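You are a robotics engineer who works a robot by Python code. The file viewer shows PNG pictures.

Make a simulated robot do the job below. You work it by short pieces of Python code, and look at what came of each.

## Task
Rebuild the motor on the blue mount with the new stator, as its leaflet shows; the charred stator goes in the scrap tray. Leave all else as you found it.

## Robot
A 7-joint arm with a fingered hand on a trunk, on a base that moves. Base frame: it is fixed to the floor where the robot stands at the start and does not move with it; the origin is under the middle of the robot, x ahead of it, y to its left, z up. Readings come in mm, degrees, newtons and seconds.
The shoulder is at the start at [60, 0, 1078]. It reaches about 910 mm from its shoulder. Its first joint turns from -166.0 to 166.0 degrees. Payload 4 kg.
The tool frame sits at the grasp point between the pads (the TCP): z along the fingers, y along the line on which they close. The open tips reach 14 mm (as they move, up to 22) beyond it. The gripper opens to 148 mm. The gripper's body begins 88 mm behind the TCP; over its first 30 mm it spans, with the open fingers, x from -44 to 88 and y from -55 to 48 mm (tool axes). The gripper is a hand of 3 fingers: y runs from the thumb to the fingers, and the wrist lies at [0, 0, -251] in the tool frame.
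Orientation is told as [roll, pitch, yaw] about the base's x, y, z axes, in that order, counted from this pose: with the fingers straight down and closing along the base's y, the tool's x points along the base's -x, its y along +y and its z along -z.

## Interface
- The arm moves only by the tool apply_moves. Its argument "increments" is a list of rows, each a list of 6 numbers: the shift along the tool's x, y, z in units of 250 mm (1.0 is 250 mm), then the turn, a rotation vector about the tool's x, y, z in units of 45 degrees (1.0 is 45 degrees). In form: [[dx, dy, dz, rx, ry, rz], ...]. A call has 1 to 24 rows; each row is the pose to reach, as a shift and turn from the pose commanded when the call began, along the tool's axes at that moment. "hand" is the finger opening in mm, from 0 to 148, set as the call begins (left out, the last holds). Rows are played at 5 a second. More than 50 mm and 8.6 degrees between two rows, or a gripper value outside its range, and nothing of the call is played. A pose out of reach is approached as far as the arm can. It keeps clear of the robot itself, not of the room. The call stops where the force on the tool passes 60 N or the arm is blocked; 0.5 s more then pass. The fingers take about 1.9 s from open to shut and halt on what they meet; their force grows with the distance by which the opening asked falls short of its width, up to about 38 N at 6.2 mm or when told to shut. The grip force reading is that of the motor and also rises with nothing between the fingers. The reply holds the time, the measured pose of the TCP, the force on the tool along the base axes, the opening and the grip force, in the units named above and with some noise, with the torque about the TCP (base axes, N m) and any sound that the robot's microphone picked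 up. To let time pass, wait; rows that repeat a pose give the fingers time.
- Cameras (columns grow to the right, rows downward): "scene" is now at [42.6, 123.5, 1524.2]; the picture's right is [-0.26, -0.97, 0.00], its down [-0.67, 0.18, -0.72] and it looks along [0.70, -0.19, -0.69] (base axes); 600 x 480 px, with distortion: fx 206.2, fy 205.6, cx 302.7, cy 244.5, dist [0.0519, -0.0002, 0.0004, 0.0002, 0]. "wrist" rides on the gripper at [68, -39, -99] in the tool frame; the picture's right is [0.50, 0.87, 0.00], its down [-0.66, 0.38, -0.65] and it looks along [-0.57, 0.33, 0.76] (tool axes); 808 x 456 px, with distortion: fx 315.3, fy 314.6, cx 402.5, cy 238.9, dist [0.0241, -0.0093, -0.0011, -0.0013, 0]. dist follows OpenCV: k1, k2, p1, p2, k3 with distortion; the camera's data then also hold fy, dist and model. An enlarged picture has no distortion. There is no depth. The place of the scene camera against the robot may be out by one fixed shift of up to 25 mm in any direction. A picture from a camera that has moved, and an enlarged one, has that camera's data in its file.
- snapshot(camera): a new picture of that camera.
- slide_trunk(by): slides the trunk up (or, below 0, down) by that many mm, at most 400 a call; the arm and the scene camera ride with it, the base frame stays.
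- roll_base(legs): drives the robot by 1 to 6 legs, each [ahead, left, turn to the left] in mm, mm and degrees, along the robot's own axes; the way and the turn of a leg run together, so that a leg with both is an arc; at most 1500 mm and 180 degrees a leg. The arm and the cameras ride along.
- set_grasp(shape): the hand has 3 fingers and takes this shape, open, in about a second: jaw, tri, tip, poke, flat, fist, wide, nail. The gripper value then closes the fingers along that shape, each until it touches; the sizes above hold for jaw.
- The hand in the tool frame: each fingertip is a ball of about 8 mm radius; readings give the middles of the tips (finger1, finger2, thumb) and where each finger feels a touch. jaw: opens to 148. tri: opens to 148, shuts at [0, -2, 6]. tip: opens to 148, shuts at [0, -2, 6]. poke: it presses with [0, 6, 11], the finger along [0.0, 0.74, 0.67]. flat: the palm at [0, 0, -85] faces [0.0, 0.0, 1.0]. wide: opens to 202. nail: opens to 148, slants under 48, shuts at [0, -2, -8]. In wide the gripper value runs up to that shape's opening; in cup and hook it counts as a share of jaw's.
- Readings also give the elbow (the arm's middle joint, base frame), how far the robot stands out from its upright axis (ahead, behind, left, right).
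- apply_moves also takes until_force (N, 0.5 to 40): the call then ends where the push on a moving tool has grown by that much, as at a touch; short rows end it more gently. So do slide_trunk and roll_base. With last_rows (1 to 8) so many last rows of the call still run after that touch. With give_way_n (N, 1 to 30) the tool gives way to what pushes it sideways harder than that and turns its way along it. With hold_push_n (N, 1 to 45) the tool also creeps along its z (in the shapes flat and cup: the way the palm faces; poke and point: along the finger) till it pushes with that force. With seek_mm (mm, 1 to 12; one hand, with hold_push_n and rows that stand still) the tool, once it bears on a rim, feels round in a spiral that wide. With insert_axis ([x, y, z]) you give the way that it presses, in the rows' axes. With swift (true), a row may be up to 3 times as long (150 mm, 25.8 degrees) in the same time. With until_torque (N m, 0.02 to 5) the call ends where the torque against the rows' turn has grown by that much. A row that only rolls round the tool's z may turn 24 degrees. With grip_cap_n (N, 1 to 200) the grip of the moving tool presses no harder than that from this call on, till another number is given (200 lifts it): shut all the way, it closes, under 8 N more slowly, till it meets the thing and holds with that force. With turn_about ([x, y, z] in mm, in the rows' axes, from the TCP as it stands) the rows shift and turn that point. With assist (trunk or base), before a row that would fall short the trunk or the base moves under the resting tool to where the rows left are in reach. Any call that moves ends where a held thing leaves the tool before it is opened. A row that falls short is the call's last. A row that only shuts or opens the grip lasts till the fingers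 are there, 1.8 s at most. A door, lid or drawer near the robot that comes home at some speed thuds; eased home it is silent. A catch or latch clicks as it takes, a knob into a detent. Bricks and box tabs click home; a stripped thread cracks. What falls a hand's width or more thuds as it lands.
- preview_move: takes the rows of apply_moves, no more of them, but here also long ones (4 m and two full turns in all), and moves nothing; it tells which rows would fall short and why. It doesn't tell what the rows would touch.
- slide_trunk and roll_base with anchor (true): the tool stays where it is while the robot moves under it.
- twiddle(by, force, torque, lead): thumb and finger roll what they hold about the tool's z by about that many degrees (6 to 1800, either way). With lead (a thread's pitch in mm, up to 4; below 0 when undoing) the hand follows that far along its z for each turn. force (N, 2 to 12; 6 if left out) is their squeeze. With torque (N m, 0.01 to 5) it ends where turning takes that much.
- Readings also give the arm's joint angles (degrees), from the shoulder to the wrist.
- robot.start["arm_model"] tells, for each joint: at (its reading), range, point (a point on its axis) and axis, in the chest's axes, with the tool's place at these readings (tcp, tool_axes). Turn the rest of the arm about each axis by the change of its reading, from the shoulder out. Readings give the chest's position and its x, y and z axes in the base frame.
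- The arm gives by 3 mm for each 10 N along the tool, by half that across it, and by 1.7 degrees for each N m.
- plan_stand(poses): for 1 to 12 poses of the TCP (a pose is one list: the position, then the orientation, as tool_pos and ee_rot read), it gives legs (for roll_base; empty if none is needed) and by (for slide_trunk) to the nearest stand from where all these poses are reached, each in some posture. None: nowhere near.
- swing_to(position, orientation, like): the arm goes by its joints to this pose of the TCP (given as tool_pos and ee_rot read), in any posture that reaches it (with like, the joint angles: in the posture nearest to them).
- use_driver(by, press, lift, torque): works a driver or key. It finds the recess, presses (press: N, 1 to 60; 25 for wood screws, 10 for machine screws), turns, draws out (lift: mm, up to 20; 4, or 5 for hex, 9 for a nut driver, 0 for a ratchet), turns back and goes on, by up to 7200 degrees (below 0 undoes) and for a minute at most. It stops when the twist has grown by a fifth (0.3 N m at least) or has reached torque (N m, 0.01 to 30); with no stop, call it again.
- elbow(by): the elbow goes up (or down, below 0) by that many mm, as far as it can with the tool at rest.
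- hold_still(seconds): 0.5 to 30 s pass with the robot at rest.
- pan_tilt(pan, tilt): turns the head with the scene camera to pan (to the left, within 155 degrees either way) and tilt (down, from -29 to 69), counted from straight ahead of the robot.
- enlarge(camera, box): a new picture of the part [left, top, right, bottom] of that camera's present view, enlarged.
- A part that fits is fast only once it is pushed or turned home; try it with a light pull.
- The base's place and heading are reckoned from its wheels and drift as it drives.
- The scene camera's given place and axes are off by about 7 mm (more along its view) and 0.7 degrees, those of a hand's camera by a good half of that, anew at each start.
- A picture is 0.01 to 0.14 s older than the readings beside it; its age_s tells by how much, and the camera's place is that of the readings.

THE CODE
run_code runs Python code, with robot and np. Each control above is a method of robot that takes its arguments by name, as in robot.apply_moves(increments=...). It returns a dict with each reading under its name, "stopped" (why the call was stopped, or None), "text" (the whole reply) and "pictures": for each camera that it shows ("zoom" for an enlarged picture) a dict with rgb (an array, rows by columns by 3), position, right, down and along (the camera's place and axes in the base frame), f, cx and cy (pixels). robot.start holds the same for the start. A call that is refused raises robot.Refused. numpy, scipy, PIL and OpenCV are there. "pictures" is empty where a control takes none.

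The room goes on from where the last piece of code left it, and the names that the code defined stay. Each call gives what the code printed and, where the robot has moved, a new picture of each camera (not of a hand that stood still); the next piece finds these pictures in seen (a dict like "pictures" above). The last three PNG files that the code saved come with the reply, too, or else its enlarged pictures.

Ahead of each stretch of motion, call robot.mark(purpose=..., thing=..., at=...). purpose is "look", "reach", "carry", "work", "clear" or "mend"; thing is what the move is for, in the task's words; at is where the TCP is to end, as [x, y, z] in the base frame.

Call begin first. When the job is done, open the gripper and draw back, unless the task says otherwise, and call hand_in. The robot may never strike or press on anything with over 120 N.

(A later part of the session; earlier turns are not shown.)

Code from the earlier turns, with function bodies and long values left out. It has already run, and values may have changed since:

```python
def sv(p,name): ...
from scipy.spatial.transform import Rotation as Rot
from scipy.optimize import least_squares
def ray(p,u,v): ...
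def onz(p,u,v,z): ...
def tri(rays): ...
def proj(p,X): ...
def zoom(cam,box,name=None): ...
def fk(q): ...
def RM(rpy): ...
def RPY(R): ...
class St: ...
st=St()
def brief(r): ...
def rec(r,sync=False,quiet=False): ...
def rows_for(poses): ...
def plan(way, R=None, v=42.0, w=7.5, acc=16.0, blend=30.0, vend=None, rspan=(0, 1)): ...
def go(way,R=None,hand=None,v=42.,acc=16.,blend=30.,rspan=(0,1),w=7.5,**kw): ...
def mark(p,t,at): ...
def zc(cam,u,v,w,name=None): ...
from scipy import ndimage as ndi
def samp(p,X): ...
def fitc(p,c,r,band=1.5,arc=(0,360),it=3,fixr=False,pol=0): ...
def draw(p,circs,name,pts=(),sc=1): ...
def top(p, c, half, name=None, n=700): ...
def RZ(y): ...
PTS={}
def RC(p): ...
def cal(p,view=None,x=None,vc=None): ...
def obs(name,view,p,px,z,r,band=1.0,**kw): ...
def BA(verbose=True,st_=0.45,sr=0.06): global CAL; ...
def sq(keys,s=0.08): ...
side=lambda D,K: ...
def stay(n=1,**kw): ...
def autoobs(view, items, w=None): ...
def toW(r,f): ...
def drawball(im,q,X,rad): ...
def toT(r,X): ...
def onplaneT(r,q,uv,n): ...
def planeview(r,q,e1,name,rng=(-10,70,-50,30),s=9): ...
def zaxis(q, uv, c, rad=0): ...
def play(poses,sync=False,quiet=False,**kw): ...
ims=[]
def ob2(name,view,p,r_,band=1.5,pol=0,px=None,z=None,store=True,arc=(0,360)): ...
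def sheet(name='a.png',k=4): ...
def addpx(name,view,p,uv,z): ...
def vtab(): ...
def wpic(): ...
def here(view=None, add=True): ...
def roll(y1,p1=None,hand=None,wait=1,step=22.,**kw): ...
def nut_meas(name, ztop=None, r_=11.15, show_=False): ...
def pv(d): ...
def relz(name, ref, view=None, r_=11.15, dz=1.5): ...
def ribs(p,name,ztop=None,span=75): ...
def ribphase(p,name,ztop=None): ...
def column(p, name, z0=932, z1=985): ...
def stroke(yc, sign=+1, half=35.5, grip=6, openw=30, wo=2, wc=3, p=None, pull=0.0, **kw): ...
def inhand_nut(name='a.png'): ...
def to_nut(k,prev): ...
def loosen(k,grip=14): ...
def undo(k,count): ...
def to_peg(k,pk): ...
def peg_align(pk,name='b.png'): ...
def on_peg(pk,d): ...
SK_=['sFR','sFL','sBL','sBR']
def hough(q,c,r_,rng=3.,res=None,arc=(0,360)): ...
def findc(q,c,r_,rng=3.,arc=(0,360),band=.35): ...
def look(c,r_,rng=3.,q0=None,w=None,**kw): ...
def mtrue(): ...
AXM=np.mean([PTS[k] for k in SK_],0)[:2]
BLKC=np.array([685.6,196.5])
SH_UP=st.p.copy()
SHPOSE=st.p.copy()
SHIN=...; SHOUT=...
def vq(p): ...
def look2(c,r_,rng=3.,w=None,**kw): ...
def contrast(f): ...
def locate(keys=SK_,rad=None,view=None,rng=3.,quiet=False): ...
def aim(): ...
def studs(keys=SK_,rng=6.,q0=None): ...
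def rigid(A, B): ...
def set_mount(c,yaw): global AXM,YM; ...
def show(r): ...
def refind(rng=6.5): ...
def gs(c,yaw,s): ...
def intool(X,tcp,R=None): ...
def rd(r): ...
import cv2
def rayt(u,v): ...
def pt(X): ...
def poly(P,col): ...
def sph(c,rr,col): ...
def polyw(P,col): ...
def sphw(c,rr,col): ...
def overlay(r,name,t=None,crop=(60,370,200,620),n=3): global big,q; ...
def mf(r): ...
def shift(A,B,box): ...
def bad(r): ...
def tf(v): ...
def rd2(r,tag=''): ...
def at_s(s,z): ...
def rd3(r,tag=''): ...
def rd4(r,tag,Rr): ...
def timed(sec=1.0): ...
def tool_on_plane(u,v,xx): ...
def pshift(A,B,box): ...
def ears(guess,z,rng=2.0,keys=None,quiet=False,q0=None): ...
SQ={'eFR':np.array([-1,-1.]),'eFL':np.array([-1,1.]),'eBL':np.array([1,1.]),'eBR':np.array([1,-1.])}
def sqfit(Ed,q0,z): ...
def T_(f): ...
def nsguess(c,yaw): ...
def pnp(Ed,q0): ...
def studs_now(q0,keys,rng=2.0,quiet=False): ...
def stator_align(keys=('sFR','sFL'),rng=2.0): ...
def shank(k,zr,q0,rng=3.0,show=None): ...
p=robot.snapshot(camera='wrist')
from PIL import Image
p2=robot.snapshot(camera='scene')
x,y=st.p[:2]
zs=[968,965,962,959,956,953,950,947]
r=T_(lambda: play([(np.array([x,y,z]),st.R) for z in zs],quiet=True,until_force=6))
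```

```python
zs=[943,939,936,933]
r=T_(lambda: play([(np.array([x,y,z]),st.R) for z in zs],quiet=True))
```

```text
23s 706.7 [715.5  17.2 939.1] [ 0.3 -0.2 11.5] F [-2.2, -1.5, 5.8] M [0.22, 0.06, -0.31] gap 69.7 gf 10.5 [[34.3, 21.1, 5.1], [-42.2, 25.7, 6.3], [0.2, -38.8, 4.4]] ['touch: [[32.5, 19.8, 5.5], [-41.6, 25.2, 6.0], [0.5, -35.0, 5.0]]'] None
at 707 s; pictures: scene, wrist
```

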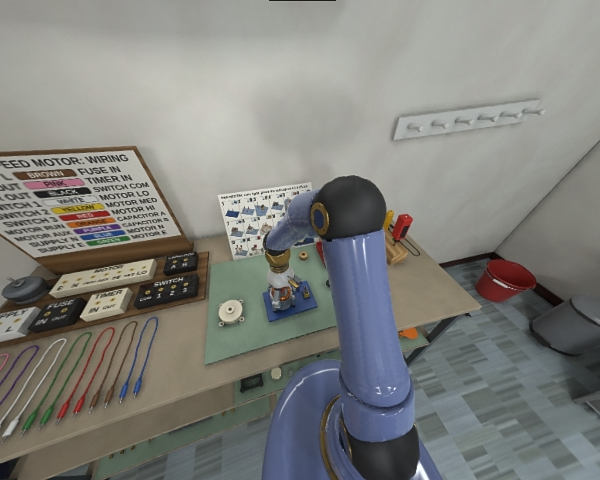

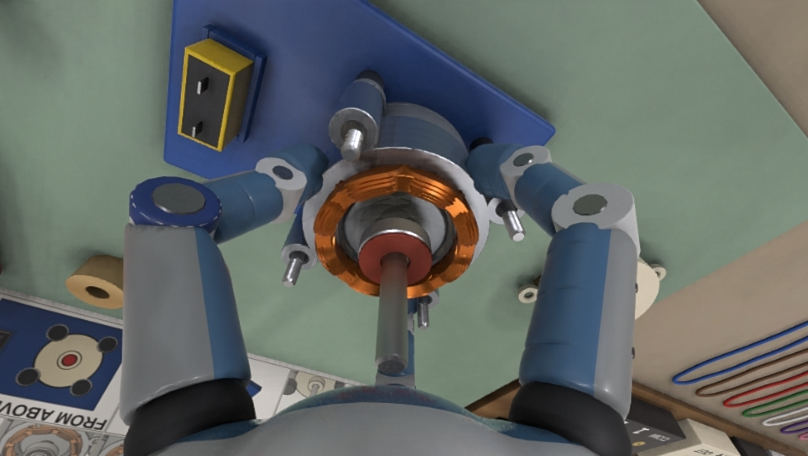

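```python
mark('clear','new stator',[717.2,20,1024])
Rn=RZ(12.4)
ps=[(np.array([x,y,935.]),st.R),(np.array([x,y,938.]),st.R),(np.array([x,y+1,950.]),Rn),(np.array([x,y+1.5,975.]),Rn),(np.array([x,y+2,1003.]),Rn),(np.array([x,y+2,1024.]),Rn)]
r=T_(lambda: play(ps,quiet=True,hand=104))
zc('wrist',400,120,270,'z1.png');
```

```text
19s 708.3 [ 716.1   19.4 1026.1] [ 0.3 -0.2 12.5] F [-0.6, 0.5, 0.1] M [0.02, 0.01, 0.0] gap 106.3 gf 0.1 [[51.7, 29.7, 5.9], [-53.5, 30.5, 5.9], [0.1, -60.0, 5.8]] [] None
at 708 s; pictures: scene, wrist, z1.png
```

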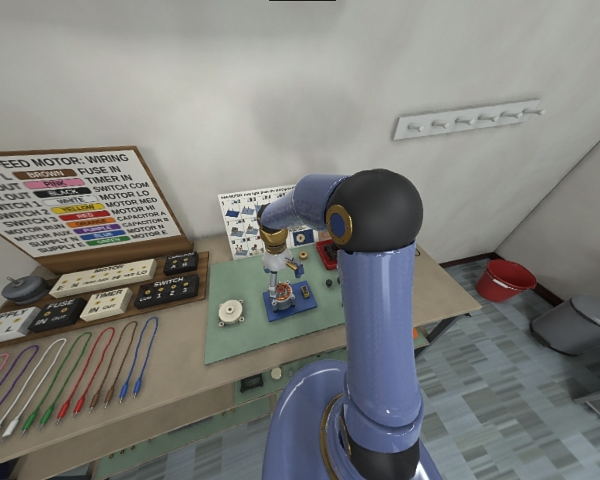

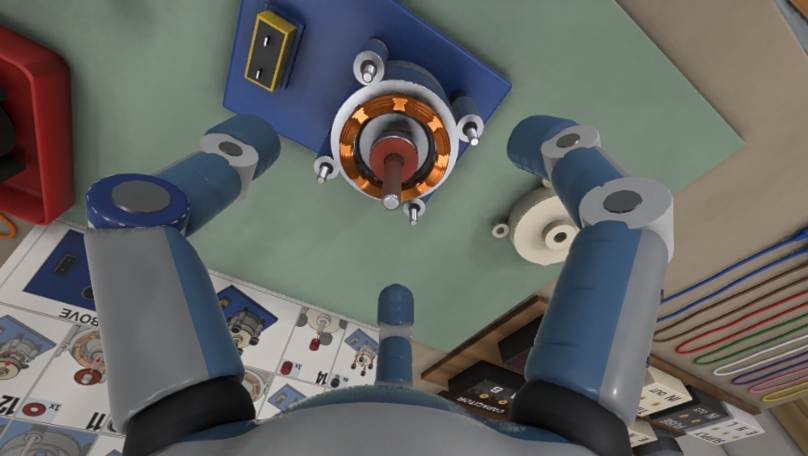

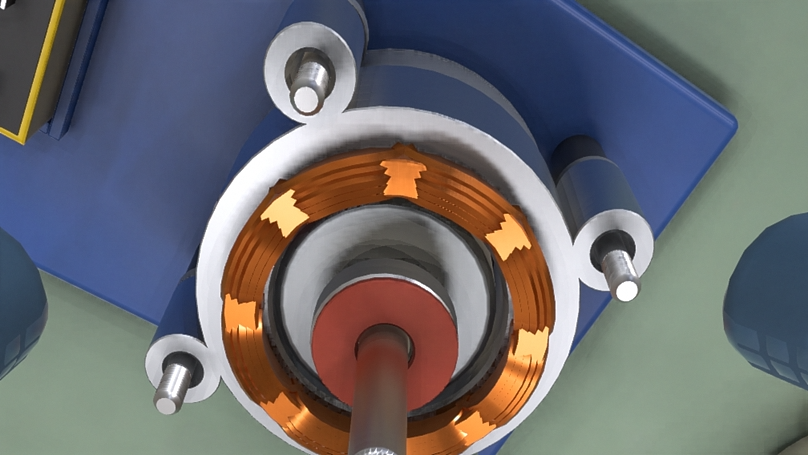

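```python
q0=cal(wpic()); T=q0['position']-RM(st.last['ee_rot'])@mtrue(); print('T',T)
ims.clear()
Sd=studs_now(q0,SK_,3.0); sheet('a.png')
c,z,yw,res=sqfit(Sd,q0,958.03); print(c,z,yw,res)
Ed,_=ears(nsguess(c,yw),940.,rng=2.5,q0=q0)
print(sqfit(Ed,q0,940.) if len(Ed)>1 else None)
draw(q0,[(np.r_[c,940.],40.)]+[(np.r_[v[:2],940.],4.6) for v in nsguess(c,yw).values()]+[(np.r_[v[:2],940.],9.) for v in nsguess(c,yw).values()]+[(np.r_[c,1001.3],3.5),(np.r_[c,957.4],13)],'b.png',sc=2);
```

```text
T [ 715.32   20.37 1024.68]
  sFR [692.07 -18.01 958.03] [-0.03  0.47] r 2.01 82 ct 58 False
  sFL [680.7   49.18 958.03] [3.16 1.88] r 1.99 120 ct 259 True
  sBL [746.57  64.23 958.03] [3.23 2.36] r 1.97 120 ct 108 True
  sBR [756.95  -2.14 958.03] [-0.96  1.78] r 2.00 91 ct 60 True
[720.59  25.22] 954.8085865932259 10.969252528420517 1.6608491442580209
  eFR [692.79 -15.97 940.  ] r 4.59 89 ct 13 True
  eFL [680.49  49.26 940.  ] r 4.55 75 ct 43 True
  eBL [746.3   65.19 940.  ] r 4.66 98 ct 186 True
  eBR [762.72  -0.77 940.  ] r 4.66 96 ct 226 True
(array([719.57,  23.59]), np.float64(942.8071440075882), np.float64(12.635844791114346), np.float64(1.9549330209462257))
at 708 s; pictures: a.png, b.png
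```

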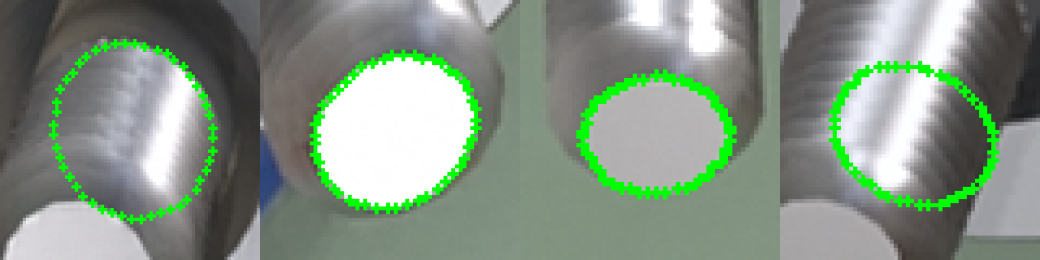

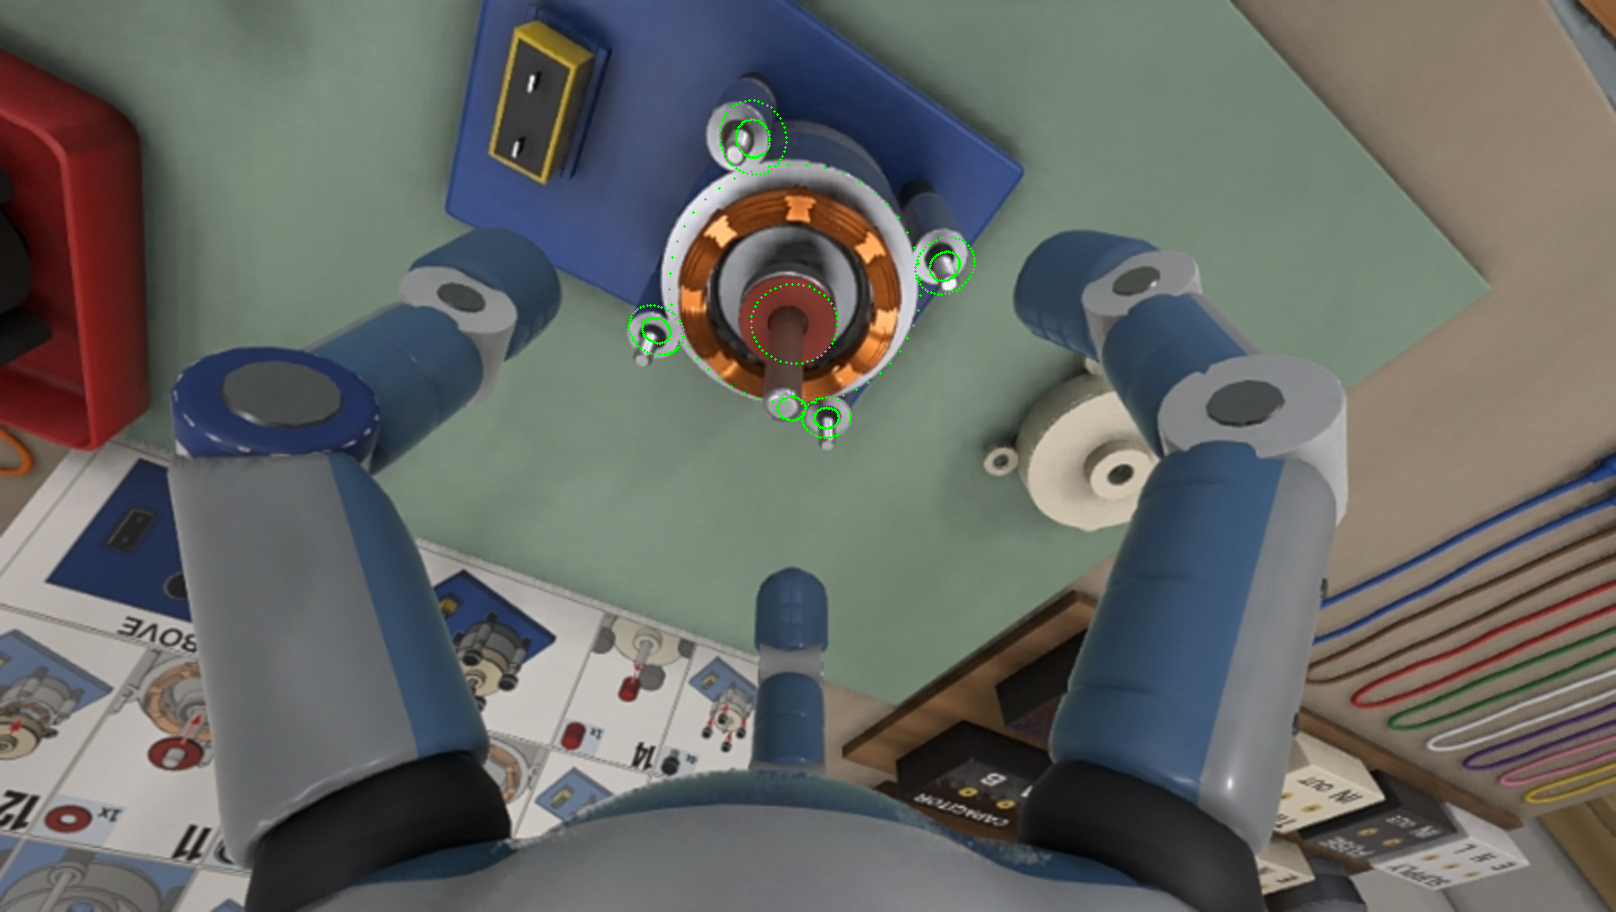

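```python
set_mount(AXM+[3.2,2.1],YM)
ims.clear()
q0=cal(wpic())
Sd=studs_now(q0,SK_,2.0); sheet('a.png')
c,z,yw,res=sqfit(Sd,q0,958.03); print(c,z,yw,res)
c2=np.mean([v[:2] for v in Sd.values()],0); print(c2)
Ed,_=ears(nsguess(c,yw),940.,rng=2.5,q0=q0)
print(sqfit(Ed,q0,940.) if len(Ed)>1 else None)
print(pnp(Ed,q0))
for nm,cc,rr in [('shaft',np.r_[c,1001.3],3.0),('washer',np.r_[c,957.4],13),('rim',np.r_[c,940],40.)]:
    f=look(cc,rr,2.5,q0=q0); print(nm,f['c'],f['r'],f['inl'])
sheet('b.png')
```

```text
sFR [695.85 -16.81 958.03] [ 0.54 -0.42] r 1.97 120 ct 209 True
  sFL [680.7   49.19 958.03] [-0.04 -0.22] r 1.98 120 ct 258 True
  sBL [746.55  64.21 958.03] [0.01 0.24] r 1.96 120 ct 101 True
  sBR [761.69  -1.7  958.03] [0.59 0.12] r 1.97 120 ct 140 True
[720.97  23.54] 958.6005003465577 12.913429608582888 0.07033190971540704
[721.2   23.72]
  eFR [696.76 -17.14 940.  ] r 4.68 97 ct 140 True
  eFL [680.35  48.89 940.  ] r 4.67 96 ct 183 True
  eBL [746.31  65.18 940.  ] r 4.66 98 ct 176 True
  eBR [762.72  -0.78 940.  ] r 4.66 96 ct 189 True
(array([720.93,  23.55]), np.float64(941.6595100809039), np.float64(13.935143641115202), np.float64(0.0471913173112783))
(array([720.9 ,  23.52, 941.79,  -0.07,   0.15,  13.93]), np.float64(0.005082653916527846))
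shaft [ 721.71   23.69 1001.3 ] 3.2128006929405712 74
washer [719.1   21.94 957.4 ] 13.018735123430625 98
rim [720.56  23.76 940.  ] 40.07838067599478 67
at 708 s; pictures: a.png, b.png
```

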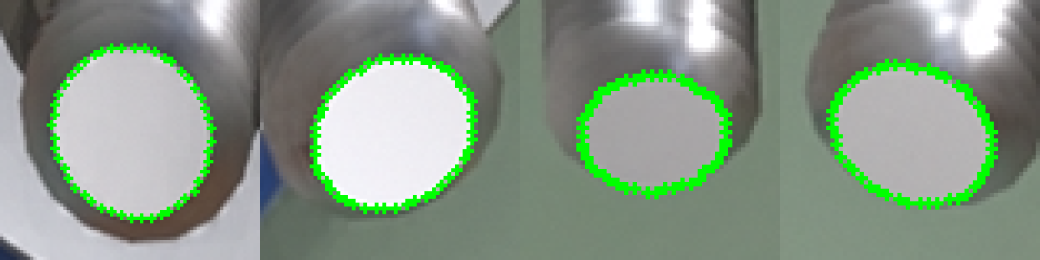

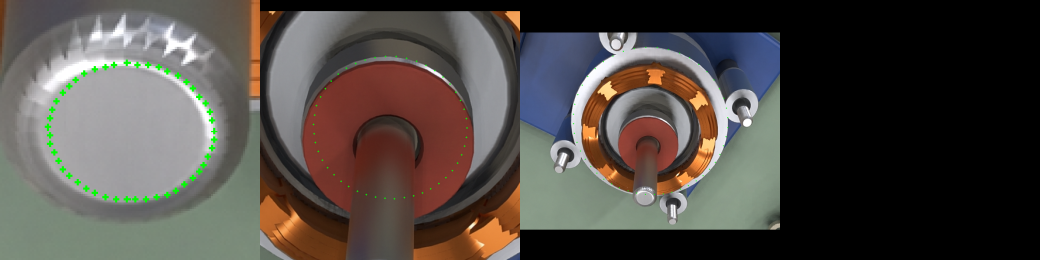

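```python
set_mount([720.97,23.54],12.91)
zc('wrist',395,70,135,'z1.png'); zc('wrist',462,110,135,'z2.png'); 
ps_=robot.snapshot(camera='scene')['pictures']['scene']; uv=proj(ps_,np.r_[AXM,915])[0]; print(uv)
zc('scene',uv[0],uv[1],100,'z3.png');
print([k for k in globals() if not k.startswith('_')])
```

```text
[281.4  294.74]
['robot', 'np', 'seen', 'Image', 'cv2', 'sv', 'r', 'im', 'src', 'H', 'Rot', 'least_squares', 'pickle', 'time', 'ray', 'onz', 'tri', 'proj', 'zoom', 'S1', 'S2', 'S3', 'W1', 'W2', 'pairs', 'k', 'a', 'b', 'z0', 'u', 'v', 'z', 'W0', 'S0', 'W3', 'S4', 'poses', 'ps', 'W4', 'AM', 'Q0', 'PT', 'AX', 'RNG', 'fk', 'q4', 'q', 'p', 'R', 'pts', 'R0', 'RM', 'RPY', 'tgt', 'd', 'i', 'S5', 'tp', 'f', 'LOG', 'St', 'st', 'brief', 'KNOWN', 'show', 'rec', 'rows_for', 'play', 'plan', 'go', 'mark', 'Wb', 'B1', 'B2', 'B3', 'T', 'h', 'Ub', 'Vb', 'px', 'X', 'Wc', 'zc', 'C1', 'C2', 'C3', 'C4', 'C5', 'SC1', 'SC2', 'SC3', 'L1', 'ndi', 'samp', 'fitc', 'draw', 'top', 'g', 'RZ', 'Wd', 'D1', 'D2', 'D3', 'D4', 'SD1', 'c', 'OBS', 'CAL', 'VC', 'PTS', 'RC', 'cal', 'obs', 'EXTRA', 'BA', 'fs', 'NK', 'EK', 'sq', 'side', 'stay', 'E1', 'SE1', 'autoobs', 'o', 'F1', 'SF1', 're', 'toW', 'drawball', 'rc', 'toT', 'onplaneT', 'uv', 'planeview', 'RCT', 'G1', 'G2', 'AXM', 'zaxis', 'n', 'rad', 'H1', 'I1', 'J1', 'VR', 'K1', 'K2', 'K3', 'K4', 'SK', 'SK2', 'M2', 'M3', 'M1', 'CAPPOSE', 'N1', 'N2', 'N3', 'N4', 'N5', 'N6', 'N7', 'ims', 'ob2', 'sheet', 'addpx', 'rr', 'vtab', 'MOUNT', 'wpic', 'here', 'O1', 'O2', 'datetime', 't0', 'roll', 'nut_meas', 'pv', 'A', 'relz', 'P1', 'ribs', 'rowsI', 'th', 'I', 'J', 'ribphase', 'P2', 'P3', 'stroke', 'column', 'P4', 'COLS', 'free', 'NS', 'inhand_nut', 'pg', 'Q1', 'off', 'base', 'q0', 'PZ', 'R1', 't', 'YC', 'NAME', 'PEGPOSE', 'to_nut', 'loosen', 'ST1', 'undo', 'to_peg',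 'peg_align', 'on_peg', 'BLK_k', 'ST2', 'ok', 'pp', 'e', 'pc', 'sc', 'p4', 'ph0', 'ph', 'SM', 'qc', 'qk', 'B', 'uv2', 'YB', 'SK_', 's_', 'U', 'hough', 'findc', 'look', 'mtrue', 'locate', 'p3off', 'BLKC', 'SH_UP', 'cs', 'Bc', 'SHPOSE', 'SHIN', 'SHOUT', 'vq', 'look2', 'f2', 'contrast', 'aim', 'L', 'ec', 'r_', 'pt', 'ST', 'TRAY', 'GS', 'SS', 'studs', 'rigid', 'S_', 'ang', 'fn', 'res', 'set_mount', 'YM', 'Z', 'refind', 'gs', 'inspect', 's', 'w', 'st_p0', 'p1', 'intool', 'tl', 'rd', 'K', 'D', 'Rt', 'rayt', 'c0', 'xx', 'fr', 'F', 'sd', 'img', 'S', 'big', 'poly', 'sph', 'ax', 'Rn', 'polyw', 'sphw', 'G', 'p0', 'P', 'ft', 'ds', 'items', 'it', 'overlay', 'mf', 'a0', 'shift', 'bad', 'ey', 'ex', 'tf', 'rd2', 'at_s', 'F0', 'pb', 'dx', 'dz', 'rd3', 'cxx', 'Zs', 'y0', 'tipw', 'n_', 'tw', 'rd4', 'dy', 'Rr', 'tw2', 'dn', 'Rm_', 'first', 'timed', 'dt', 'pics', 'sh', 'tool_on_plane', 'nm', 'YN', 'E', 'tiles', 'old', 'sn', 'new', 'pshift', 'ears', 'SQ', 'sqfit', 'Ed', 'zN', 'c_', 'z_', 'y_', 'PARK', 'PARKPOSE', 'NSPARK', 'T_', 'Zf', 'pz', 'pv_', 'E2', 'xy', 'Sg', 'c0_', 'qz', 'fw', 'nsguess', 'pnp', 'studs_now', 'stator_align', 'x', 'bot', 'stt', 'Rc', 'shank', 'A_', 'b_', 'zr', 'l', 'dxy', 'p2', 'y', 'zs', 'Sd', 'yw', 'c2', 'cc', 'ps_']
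at 708 s; pictures: z1.png, z2.png, z3.png
```

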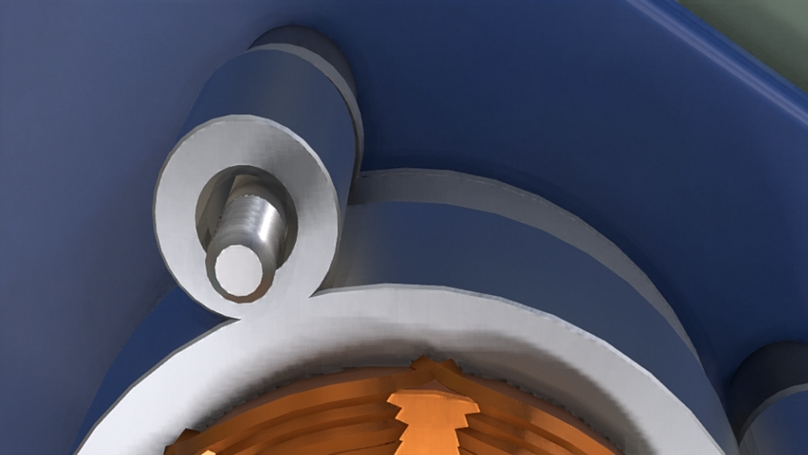

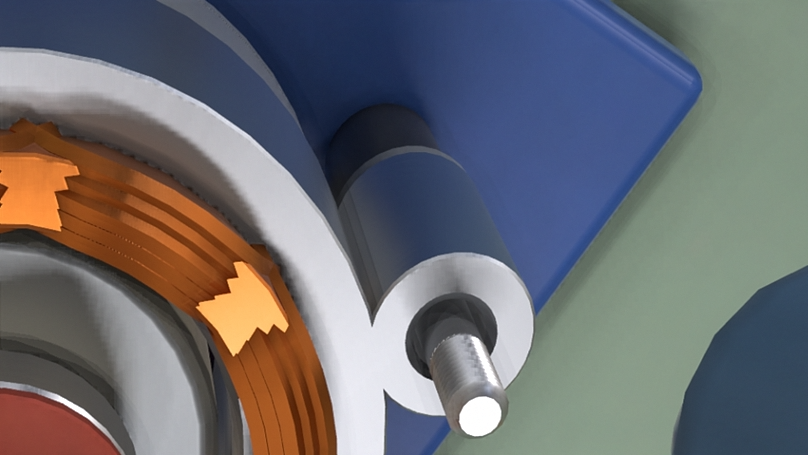

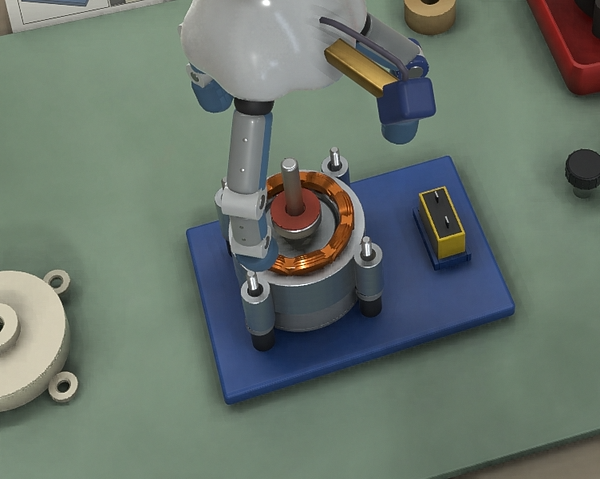

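```python
print(SHPOSE,SHIN,SHOUT,SH_UP,BLKC)
q0=cal(wpic())
print(onz(q0,500,231,879.6), onz(q0,560,237,906))
pz=zc('wrist',540,225,135,'z1.png')
ps_=robot.snapshot(camera='scene')['pictures']['scene']; uv=proj(ps_,[700,216,890])[0]
zc('scene',uv[0],uv[1],100,'z2.png');
```

```text
[688.99 196.55 897.51] {'position': array([626.4, 146.3, 994.6]), 'right': array([-0.63,  0.77,  0.  ]), 'down': array([0.59, 0.48, 0.65]), 'along': array([ 0.51,  0.41, -0.76]), 'f': 608.9, 'cx': 418.9, 'cy': 359.2, 'age_s': 0.123, 'rgb': array([[[124, 140, 124],
        [124, 141, 124],
        [125, 142, 125],
        ...,
        [105, 120, 107],
        [105, 119, 106],
        [104, 119, 106]],

       [[125, 141, 125],
        [124, 140, 125],
        [124, 141, 125],
        ...,
        [105, 120, 106],
        [106, 120, 106],
        [105, 120, 105]],

       [[124, 140, 123],
        [125, 141, 125],
        [124, 141, 125],
        ...,
        [104, 119, 105],
        [105, 119, 105],
        [104, 118, 103]],

       ...,

       [[ 86,  89,  86],
        [ 86,  90,  87],
        [ 84,  88,  85],
        ...,
        [ 61,  85, 111],
        [ 62,  87, 113],
        [ 62,  86, 112]],

       [[ 86,  88,  86],
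        [ 85,  88,  86],
        [ 86,  89,  86],
        ...,
        [ 62,  86, 112],
        [ 62,  86, 112],
        [ 63,  87, 114]],

       [[ 87,  89,  87],
        [ 85,  87,  85],
        [ 84,  87,  84],
        ...,
        [ 62,  86, 113],
        [ 63,  87, 113],
        [ 62,  87, 113]]], shape=(455, 808, 3), dtype=uint8)} {'position': array([626.4, 146.3, 994.3]), 'right': array([-0.63,  0.77,  0.  ]), 'down': array([0.59, 0.48, 0.65]), 'along': array([ 0.51,  0.41, -0.76]), 'f': 608.9, 'cx': 418.9, 'cy': 359.2, 'age_s': 0.126, 'rgb': array([[[129, 146, 129],
        [131, 148, 130],
        [129, 146, 129],
        ...,
        [106, 120, 107],
        [108, 122, 108],
        [106, 121, 107]],

       [[130, 147, 130],
        [130, 146, 129],
        [129, 145, 129],
        ...,
        [107, 122, 107],
        [108, 123, 108],
        [107, 121, 107]],

       [[132, 148, 131],
        [128, 144, 127],
        [131, 146, 130],
        ...,
        [107, 122, 108],
        [108, 123, 108],
        [106, 122, 108]],

       ...,

       [[ 80,  85,  85],
        [ 72,  81,  84],
        [ 56,  70,  79],
        ...,
        [ 57,  81, 108],
        [ 57,  82, 110],
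        [ 57,  83, 110]],

       [[ 79,  83,  82],
        [ 75,  83,  85],
        [ 59,  71,  78],
        ...,
        [ 57,  82, 109],
        [ 58,  83, 110],
        [ 58,  84, 111]],

       [[ 79,  82,  81],
        [ 79,  84,  86],
        [ 65,  75,  82],
        ...,
        [ 57,  82, 109],
        [ 56,  83, 108],
        [ 57,  84, 110]]], shape=(455, 808, 3), dtype=uint8)} [ 698.82    1.67 1034.2 ] [685.6 196.5]
[736.68 180.93 879.6 ] [694.31 205.61 906.  ]
at 708 s; pictures: z1.png, z2.png
```

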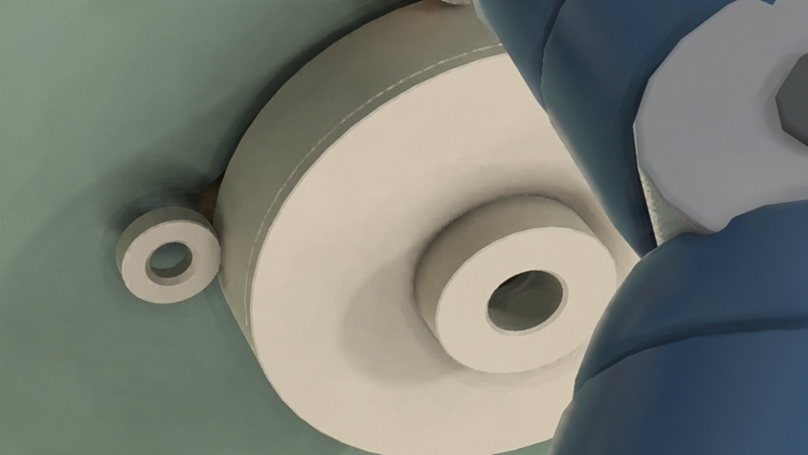

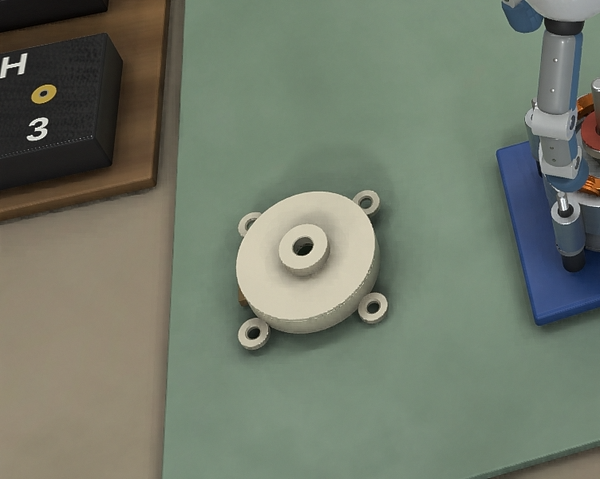

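```python
q0=cal(wpic()); ims.clear()
qz=cal(pz)
e=onz(qz,169,260,879.6); b_=onz(qz,527,300,906.); print(e,b_)
for cc,rr in [(e,4.6),(e,9.0),(b_,6.),(b_,15.),(np.r_[b_[:2],897.6],39.5)]:
    f=look(cc,rr,2.5,q0=q0); print(np.round(f['c'],2),round(f['r'],2),f['inl'])
sheet('a.png',5)
pzs=zc('scene',uv[0],uv[1],100)
Es={k:onz(pzs,*v,879.6) for k,v in dict(eBR=(367,201),eFR=(374,307),eFL=(253,333),eBL=(251,223)).items()}
print(Es, sqfit(Es,pzs,879.6), onz(pzs,303,246,906))
```

```text
[736.1  180.37 879.6 ] [693.98 206.03 906.  ]
[736.32 181.53 879.6 ] 4.72 89
[735.97 181.45 879.6 ] 9.0 106
[693.99 205.98 906.  ] 6.08 100
[693.29 206.66 906.  ] 15.09 75
[693.15 203.84 897.6 ] 39.6 98
{'eBR': array([730.19, 179.86, 879.6 ]), 'eFR': array([657.79, 167.37, 879.6 ]), 'eFL': array([648.35, 236.1 , 879.6 ]), 'eBL': array([721.44, 250.44, 879.6 ])} (array([663.25, 193.92]), np.float64(925.5953215766899), np.float64(8.98195661809829), np.float64(2.316020059121843)) [686.74 206.95 906.  ]
at 708 s; pictures: a.png
```

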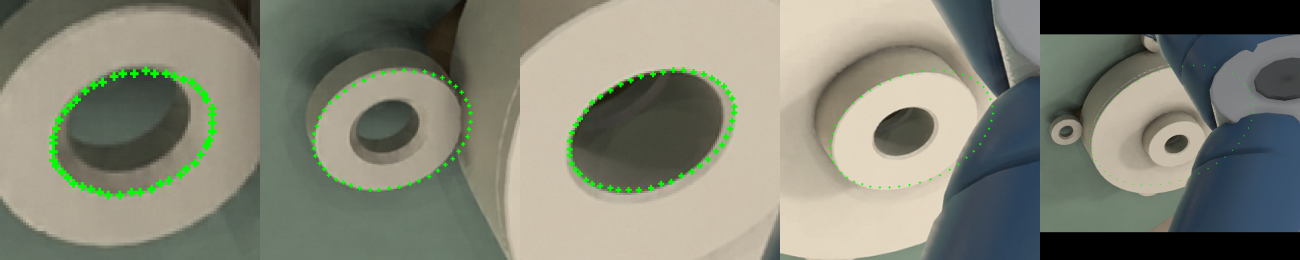

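```python
SHOUTq=cal(SHOUT)
Image.fromarray(SHOUT['rgb']).save('a.png')
# scene correction from the studs
zs_=zc('scene',281.4,294.7,100)
for k,v in dict(sFR=(366,240),sFL=(252,275),sBR=(334,151)).items():
    print(k,proj(zs_,PTS[k])[0],v, onz(zs_,*v,958.03)-PTS[k])
pzs2=zc('scene',uv[0],uv[1],50,'b.png')
```

```text
sFR [364.14 232.49] (366, 240) [-5.2  -0.75 -0.  ]
sFL [251.18 264.56] (252, 275) [-6.86 -0.47  0.  ]
sBR [333.67 143.91] (334, 151) [-5.47  0.05  0.  ]
at 708 s; pictures: a.png, b.png
```

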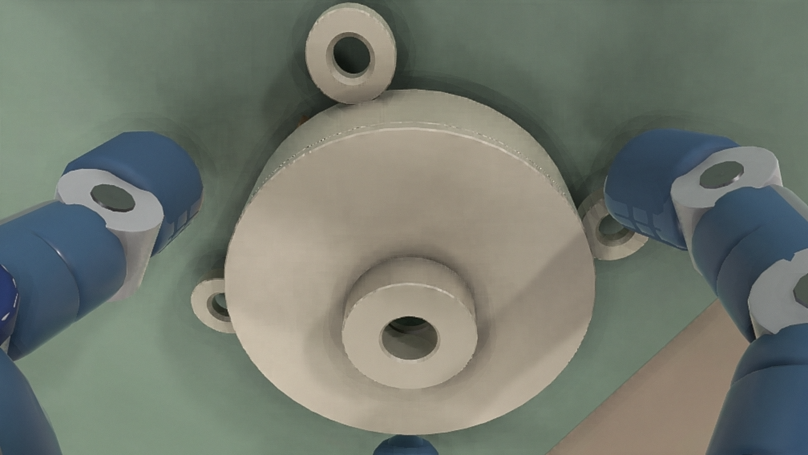

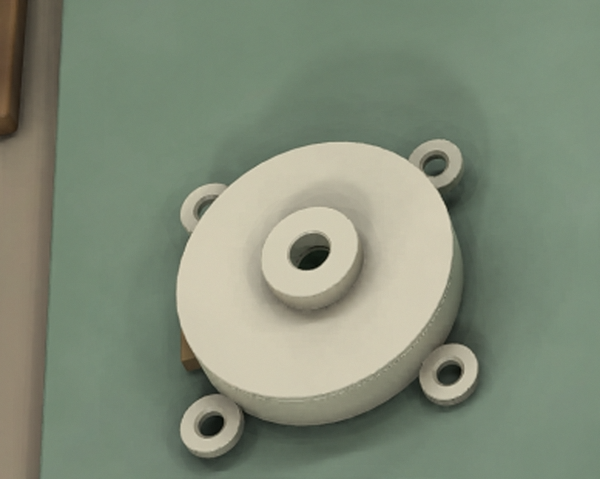

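```python
sc_=dict(pzs2); 
# correct scene camera by studs (shift only)
dd=np.mean([onz(zs_,*v,958.03)-PTS[k] for k,v in dict(sFR=(366,240),sFL=(252,275),sBR=(334,151)).items()],0)
sc_['position']=np.array(sc_['position'])-dd
obsS=dict(eBR=(436,162),eFR=(449,371),eFL=(210,423),boss=(309,250))
obsW=dict(eBR=(169,260),boss=(527,300))
Mo={k:np.r_[SQ[k]*47.65/np.sqrt(2),4.] for k in SQ}; Mo['boss']=np.array([0,0,30.5])
def resf(x):
    Rr=Rot.from_euler('xyz',x[3:6],degrees=True); out=[]
    for k,v in obsS.items(): out+=list((proj(sc_,x[:3]+Rr.apply(Mo[k]))[0]+x[6:8]-v)/1.5)
    for k,v in obsW.items(): out+=list((proj(qz,x[:3]+Rr.apply(Mo[k]))[0]-v)/1.5)
    return np.r_[out,x[6:8]/6]
s=least_squares(resf,[695,206,875.6,0,0,10,0,0]); print(np.round(s.x,2),np.round(s.fun,1))
print(pzs2['f'],pzs2['cx'],pzs2['cy'],pzs2['along'])
```

```text
[696.8  205.14 877.44   1.07  -6.17   8.21 -10.45   7.86] [-0.6  1.6 -1.3 -0.8  2.2 -2.2  0.2  1.1  0.6  0.2 -0.1 -0.2 -1.7  1.3]
2486.4 1177.2 -521.4 [ 0.72 -0.07 -0.69]
at 708 s; pictures: none, as the robot has not moved
```

```python
mark('reach','front cover',[696,201,897.5])
r=T_(lambda: go([[708,108,1024],[696,201,985],[696,201,955]],RZ(9.5),hand=112,quiet=True))
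zc('wrist',400,150,400,'z1.png');
```

```text
2s 710.4 [693.3 200.5 956.8] [ 0.3 -0.1  9.8] F [-0.1, -0.1, 0.1] M [0.01, -0.02, -0.03] gap 110.2 gf 0.0 [[55.4, 32.3, 5.9], [-55.8, 31.7, 6.0], [0.6, -63.3, 6.0]] [] None
at 710 s; pictures: scene, wrist, z1.png
```

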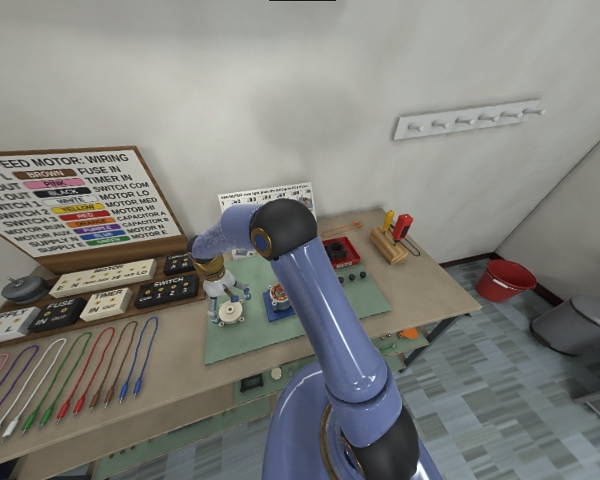

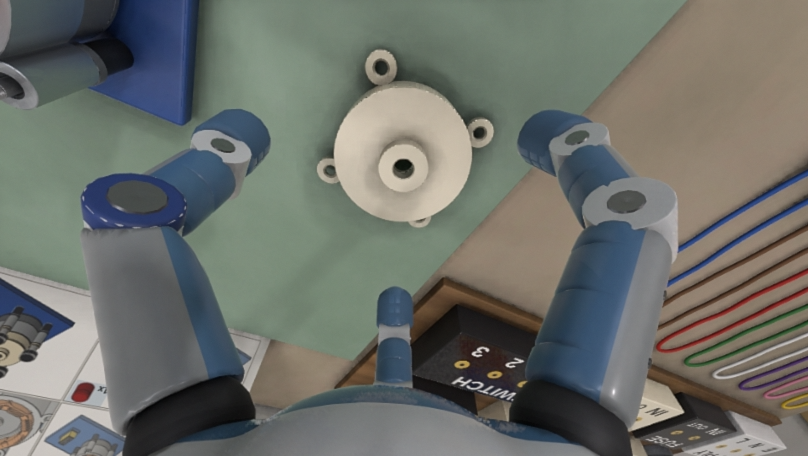

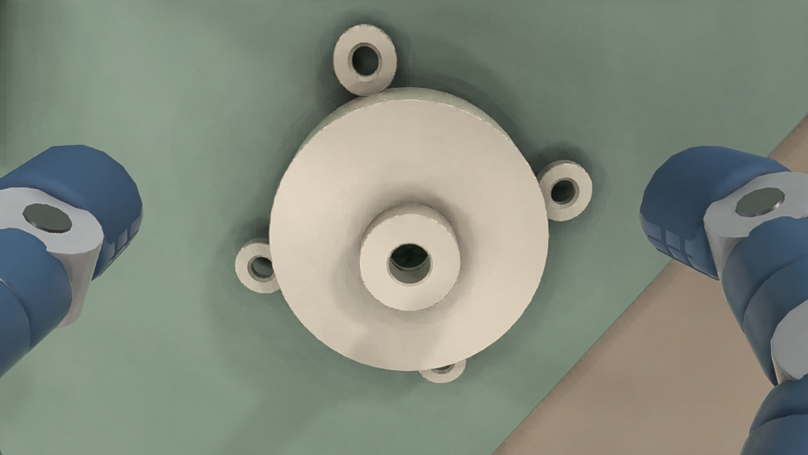

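```python
def circ_pts(x,c,r_,th):
    return x[:3]+Rot.from_euler('xyz',x[3:6],degrees=True).apply(np.array(c)+np.multiply.outer(r_*np.ones_like(th),[1,0,0])*np.cos(th)[:,None]+np.multiply.outer(r_*np.ones_like(th),[0,1,0])*np.sin(th)[:,None])
def posefit(x0,feats,rad,q0,bands=(1.5,1.0,.6,.4,.3),free=None,pics=None,show='a.png',prior=None):
    # feats: (name, centre in body, radius key); rad: dict of radii; free: keys whose radius is fitted
    free=list(rad) if free is None else free; rad=dict(rad); x=np.array(x0,float); th=np.linspace(0,2*np.pi,90,endpoint=False)
    pics={} if pics is None else pics
    for nm,c,k in feats:
        if nm in pics: continue
        C=circ_pts(x,c,0.,th[:1])[0]; uv=proj(q0,C)[0]; d=(C-q0['position'])@q0['along']
        pz=zc('wrist',*uv,min(808,max(135,315*rad[k]/d*4.8))); q=cal(pz)
        # keep all zooms on the one camera pose q0
        Rz=RC(q); Rw=RC(cal(wpic())); 
        q['position']=q0['position']; pics[nm]=q
    for band in bands:
        obs=[]
        for nm,c,k in feats:
            ls=np.linspace(-band-.15,band+.15,41)
            X=np.stack([circ_pts(x,c,rad[k]+l,th) for l in ls],1)
            I=np.nan_to_num(samp(pics[nm],X)); G=np.linalg.norm(ndi.gaussian_filter1d(I,1.2,axis=1,order=1),axis=2)/(ls[1]-ls[0])
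            j=G[:,2:-2].argmax(1)+2; g=G[np.arange(len(th)),j]; ok=(g>np.percentile(g,80)*.2)&(j>2)&(j<38)
            D=X[np.arange(len(th)),j][ok]-q0['position']; obs.append((c,k,D/np.linalg.norm(D,axis=1)[:,None]))
        def res(y,split=False):
            Rr=Rot.from_euler('xyz',y[3:6],degrees=True); o=Rr.inv().apply(q0['position']-y[:3]); rd_=dict(rad); rd_.update(zip(free,y[6:])); out=[]
            for c,k,D in obs:
                Db=Rr.inv().apply(D); P=o+Db*((c[2]-o[2])/Db[:,2])[:,None]
                out.append(np.hypot(P[:,0]-c[0],P[:,1]-c[1])-rd_[k])
            if split: return out
            return np.concatenate(out)
        s=least_squares(res,np.r_[x,[rad[k] for k in free]],loss='cauchy',f_scale=max(.06,band/6)); x=s.x[:6]; rad.update(zip(free,s.x[6:]))
    inl=[int((abs(a)<.12).sum()) for a in res(s.x,True)]
    if show:
        ims.clear()
        for nm in pics:
            im=pics[nm]['rgb'].copy(); allp=[]
            for n2,c,k in feats:
                if n2!=nm: continue
                P=proj(pics[nm],circ_pts(x,c,rad[k],th[::2])); allp.append(P)
                for u,v in P: cv2.circle(im,(int(round(u)),int(round(v))),1,(0,255,0),-1)
            if not allp: continue
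            P=np.vstack(allp); m=(P.max(0)+P.min(0))/2; h=(P.max(0)-P.min(0)).max()*.62
            ims.append(cv2.getRectSubPix(im,(int(2*h),int(2*h)),tuple(map(float,m)))); ims[-1]=cv2.resize(ims[-1],(260,260))
        sheet(show,5)
    return x,rad,inl,pics
q0=cal(wpic()); T=q0['position']-RM(st.last['ee_rot'])@mtrue(); print('T',T)
qz=cal(zc('wrist',400,150,400))
obsW=dict(eFR=(365,60),eFL=(565,190),eBR=(261,267),boss=(410,263))
def resf(x):
    Rr=Rot.from_euler('xyz',x[3:6],degrees=True)
    return np.concatenate([proj(qz,x[:3]+Rr.apply(Mo[k]))[0]-v for k,v in obsW.items()])
s=least_squares(resf,[695,206,875.6,0,0,10]); print(np.round(s.x,2),np.round(s.fun,1))
FE=[(k,Mo[k],'eo') for k in ('eFR','eFL','eBR','eBL')]+[(k,Mo[k],'ei') for k in ('eFR','eFL','eBR')]+[('boss',Mo['boss'],'bo'),('boss',Mo['boss'],'bi'),('top',np.array([0,0,22.]),'top')]
xc,rad_,inl,pics=posefit(s.x,FE,dict(eo=9.,ei=4.6,bo=13.,bi=6.,top=39.6),q0)
print(np.round(xc,2),rad_,inl)
```

```text
T [693.95 200.69 956.87]
[695.21 207.09 876.34   2.44  -5.87   8.89] [-0.4 -0.9 -0.5  0.7  0.8  0.2  0.2  0.1]
[695.89 207.51 875.84   2.81  -6.14   8.73] {'eo': np.float64(8.500400518804522), 'ei': np.float64(3.5819100880221644), 'bo': np.float64(13.772865311674298), 'bi': np.float64(5.715195185259963), 'top': np.float64(38.98576042078381)} [63, 54, 56, 42, 60, 22, 32, 65, 89, 22]
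at 710 s; pictures: a.png
```

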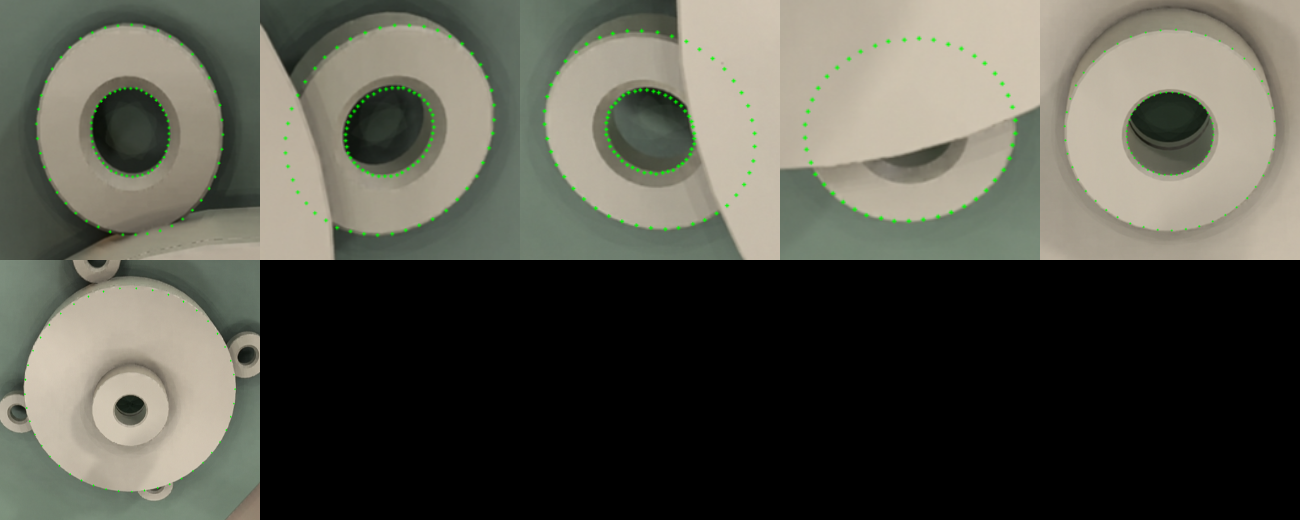

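```python
FE2=[(k,Mo[k],'eo') for k in ('eFR','eFL','eBR','eBL')]+[(k,Mo[k],'ei') for k in ('eFR','eFL','eBR','eBL')]
for x0 in (xc,np.r_[xc[:3],0,0,xc[5]]):
    x2,rad2,inl,_=posefit(x0,FE2,dict(eo=8.5,ei=4.4),q0,pics={k:pics[k] for k in SQ},bands=(.6,.5,.4,.3,.3,.25) if x0 is xc else (2.5,2,1.5,1,.6,.4,.3),free=None if x0 is xc else [],show='a.png' if x0 is xc else 'b.png')
    print(np.round(x2,2),rad2,inl)
    if x0 is xc: xe=x2
# boss ray against the cover's axis
Rr=Rot.from_euler('xyz',xe[3:],degrees=True); o=q0['position']; bb=circ_pts(xc,Mo['boss'],0.,np.zeros(1))[0]; d=(bb-o)/np.linalg.norm(bb-o); ax=Rr.apply([0,0,1])
t_=np.linalg.lstsq(np.c_[ax,-d],o-xe[:3],rcond=None)[0]; print('boss height',t_[0],'miss',np.linalg.norm(xe[:3]+ax*t_[0]-o-d*t_[1]))
```

```text
[695.93 207.54 876.     2.82  -6.12   8.78] {'eo': np.float64(8.457802450721264), 'ei': np.float64(4.644618391704757)} [51, 51, 50, 39, 77, 62, 67, 34]
[695.62 207.29 876.65   2.12  -6.2    8.71] {'eo': 8.5, 'ei': 4.4} [60, 40, 13, 42, 35, 29, 33, 2]
boss height 30.158043315016837 miss 0.021378619568100478
at 710 s; pictures: a.png, b.png
```

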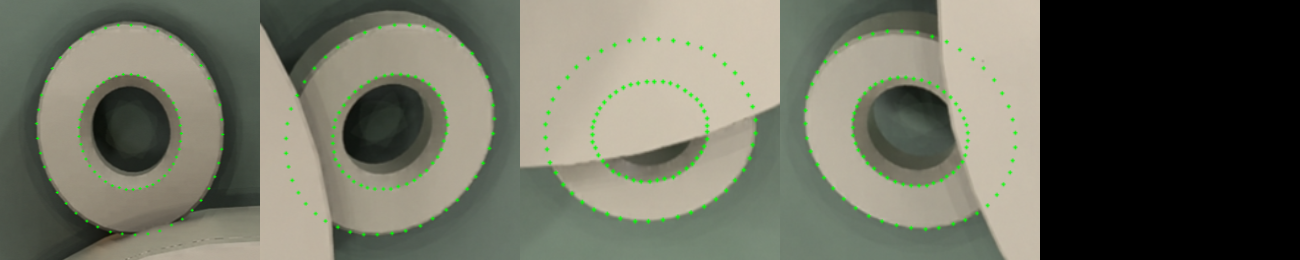

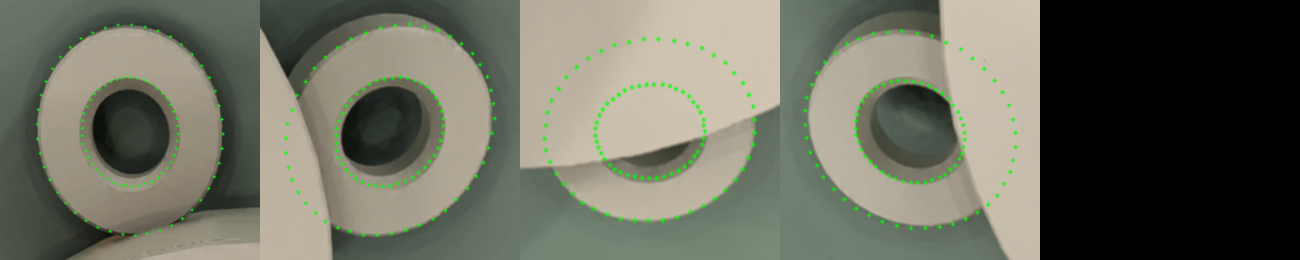

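```python
Rc_=Rot.from_euler('xyz',xe[3:],degrees=True).as_matrix(); Rg=Rc_@RZ(0)
pg_=xe[:3]+Rc_@np.array([0,-4.,20.]); print(pg_)
cmd=pg_+[1.0,0,-1.0]
mark('reach','front cover',cmd)
r=T_(lambda: go([cmd+Rc_@[0,0,28.],cmd],Rg,v=22,rspan=(0,.6),quiet=True))
q0=cal(wpic()); Rn=RM(st.last['ee_rot']); T=q0['position']-Rn@mtrue()
FE3=[(k,Mo[k],'eo') for k in ('eFR','eFL','eBR')]+[('eFR',Mo['eFR'],'ei'),('boss',np.array([0,0,30.16]),'bo'),('boss',np.array([0,0,30.16]),'bi')]
x3,rad3,inl,_=posefit(xe,FE3,dict(eo=8.46,ei=4.64,bo=13.77,bi=5.715),q0,free=[],bands=(2.5,2,1.5,1,.6,.4,.3))
print(np.round(x3,2),inl,'rim centre in tool',Rn.T@(x3[:3]-T),'rel rot',np.degrees(Rot.from_matrix((Rn@RZ(0).T).T@Rot.from_euler('xyz',x3[3:],degrees=True).as_matrix()).as_rotvec()))
```

```text
[694.61 202.3  895.67]
2s 711.6 [694.6 202.2 897.6] [ 3.  -6.4  8.7] F [-0.2, 0.4, 0.4] M [-0.01, 0.0, -0.03] gap 110.2 gf 0.0 [[55.4, 32.3, 5.9], [-55.8, 31.7, 6.0], [0.1, -63.8, 6.0]] [] None
[697.09 209.43 874.54   2.67  -5.94   8.74] [55, 46, 43, 74, 41, 82] rim centre in tool [ 0.54  4.84 23.23] rel rot [-0.33  0.47  0.01]
at 712 s; pictures: scene, wrist, a.png
```

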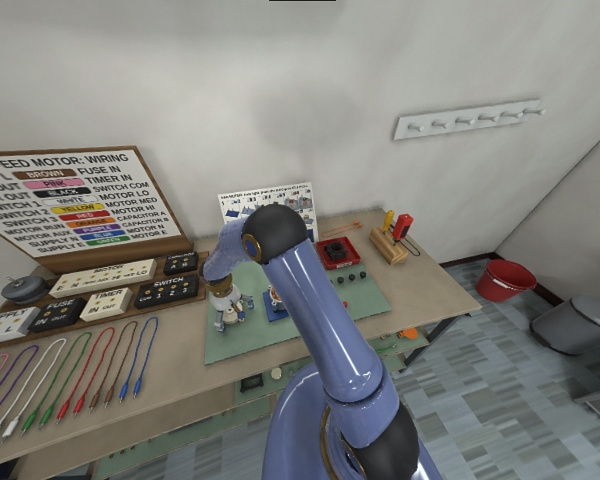

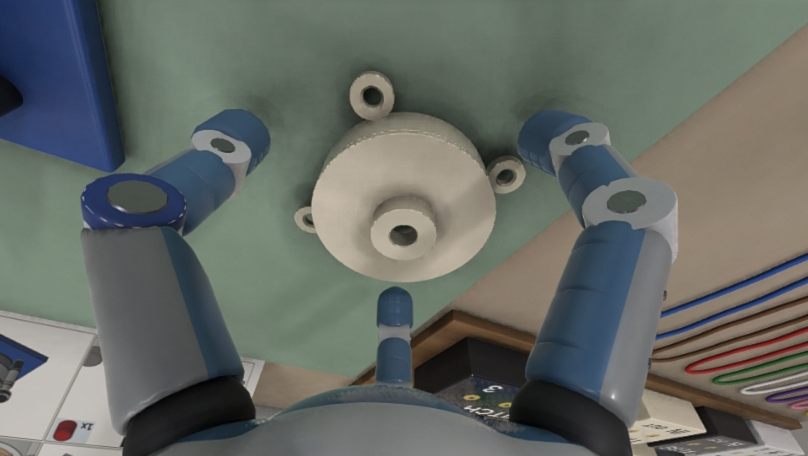

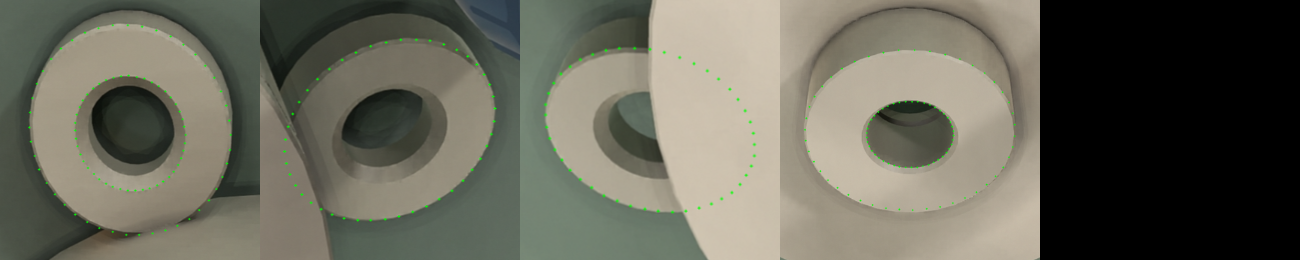

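```python
p=st.p+st.R@np.array([0.3,0.5,2.5])
r=T_(lambda: play([(p,st.R)]*5,hand=0,grip_cap_n=10,quiet=True))
```

```text
3s 713.1 [695.3 202.1 892.7] [ 3.  -6.4  8.7] F [-0.3, 0.3, 0.1] M [-0.05, -0.03, -0.04] gap 87.3 gf 0.0 [[42.1, 24.6, 5.3], [-45.1, 25.9, 6.0], [0.0, -51.8, 6.0]] ['mean force: [0.18, 0.04, 0.22]'] None
at 713 s; pictures: scene, wrist
```

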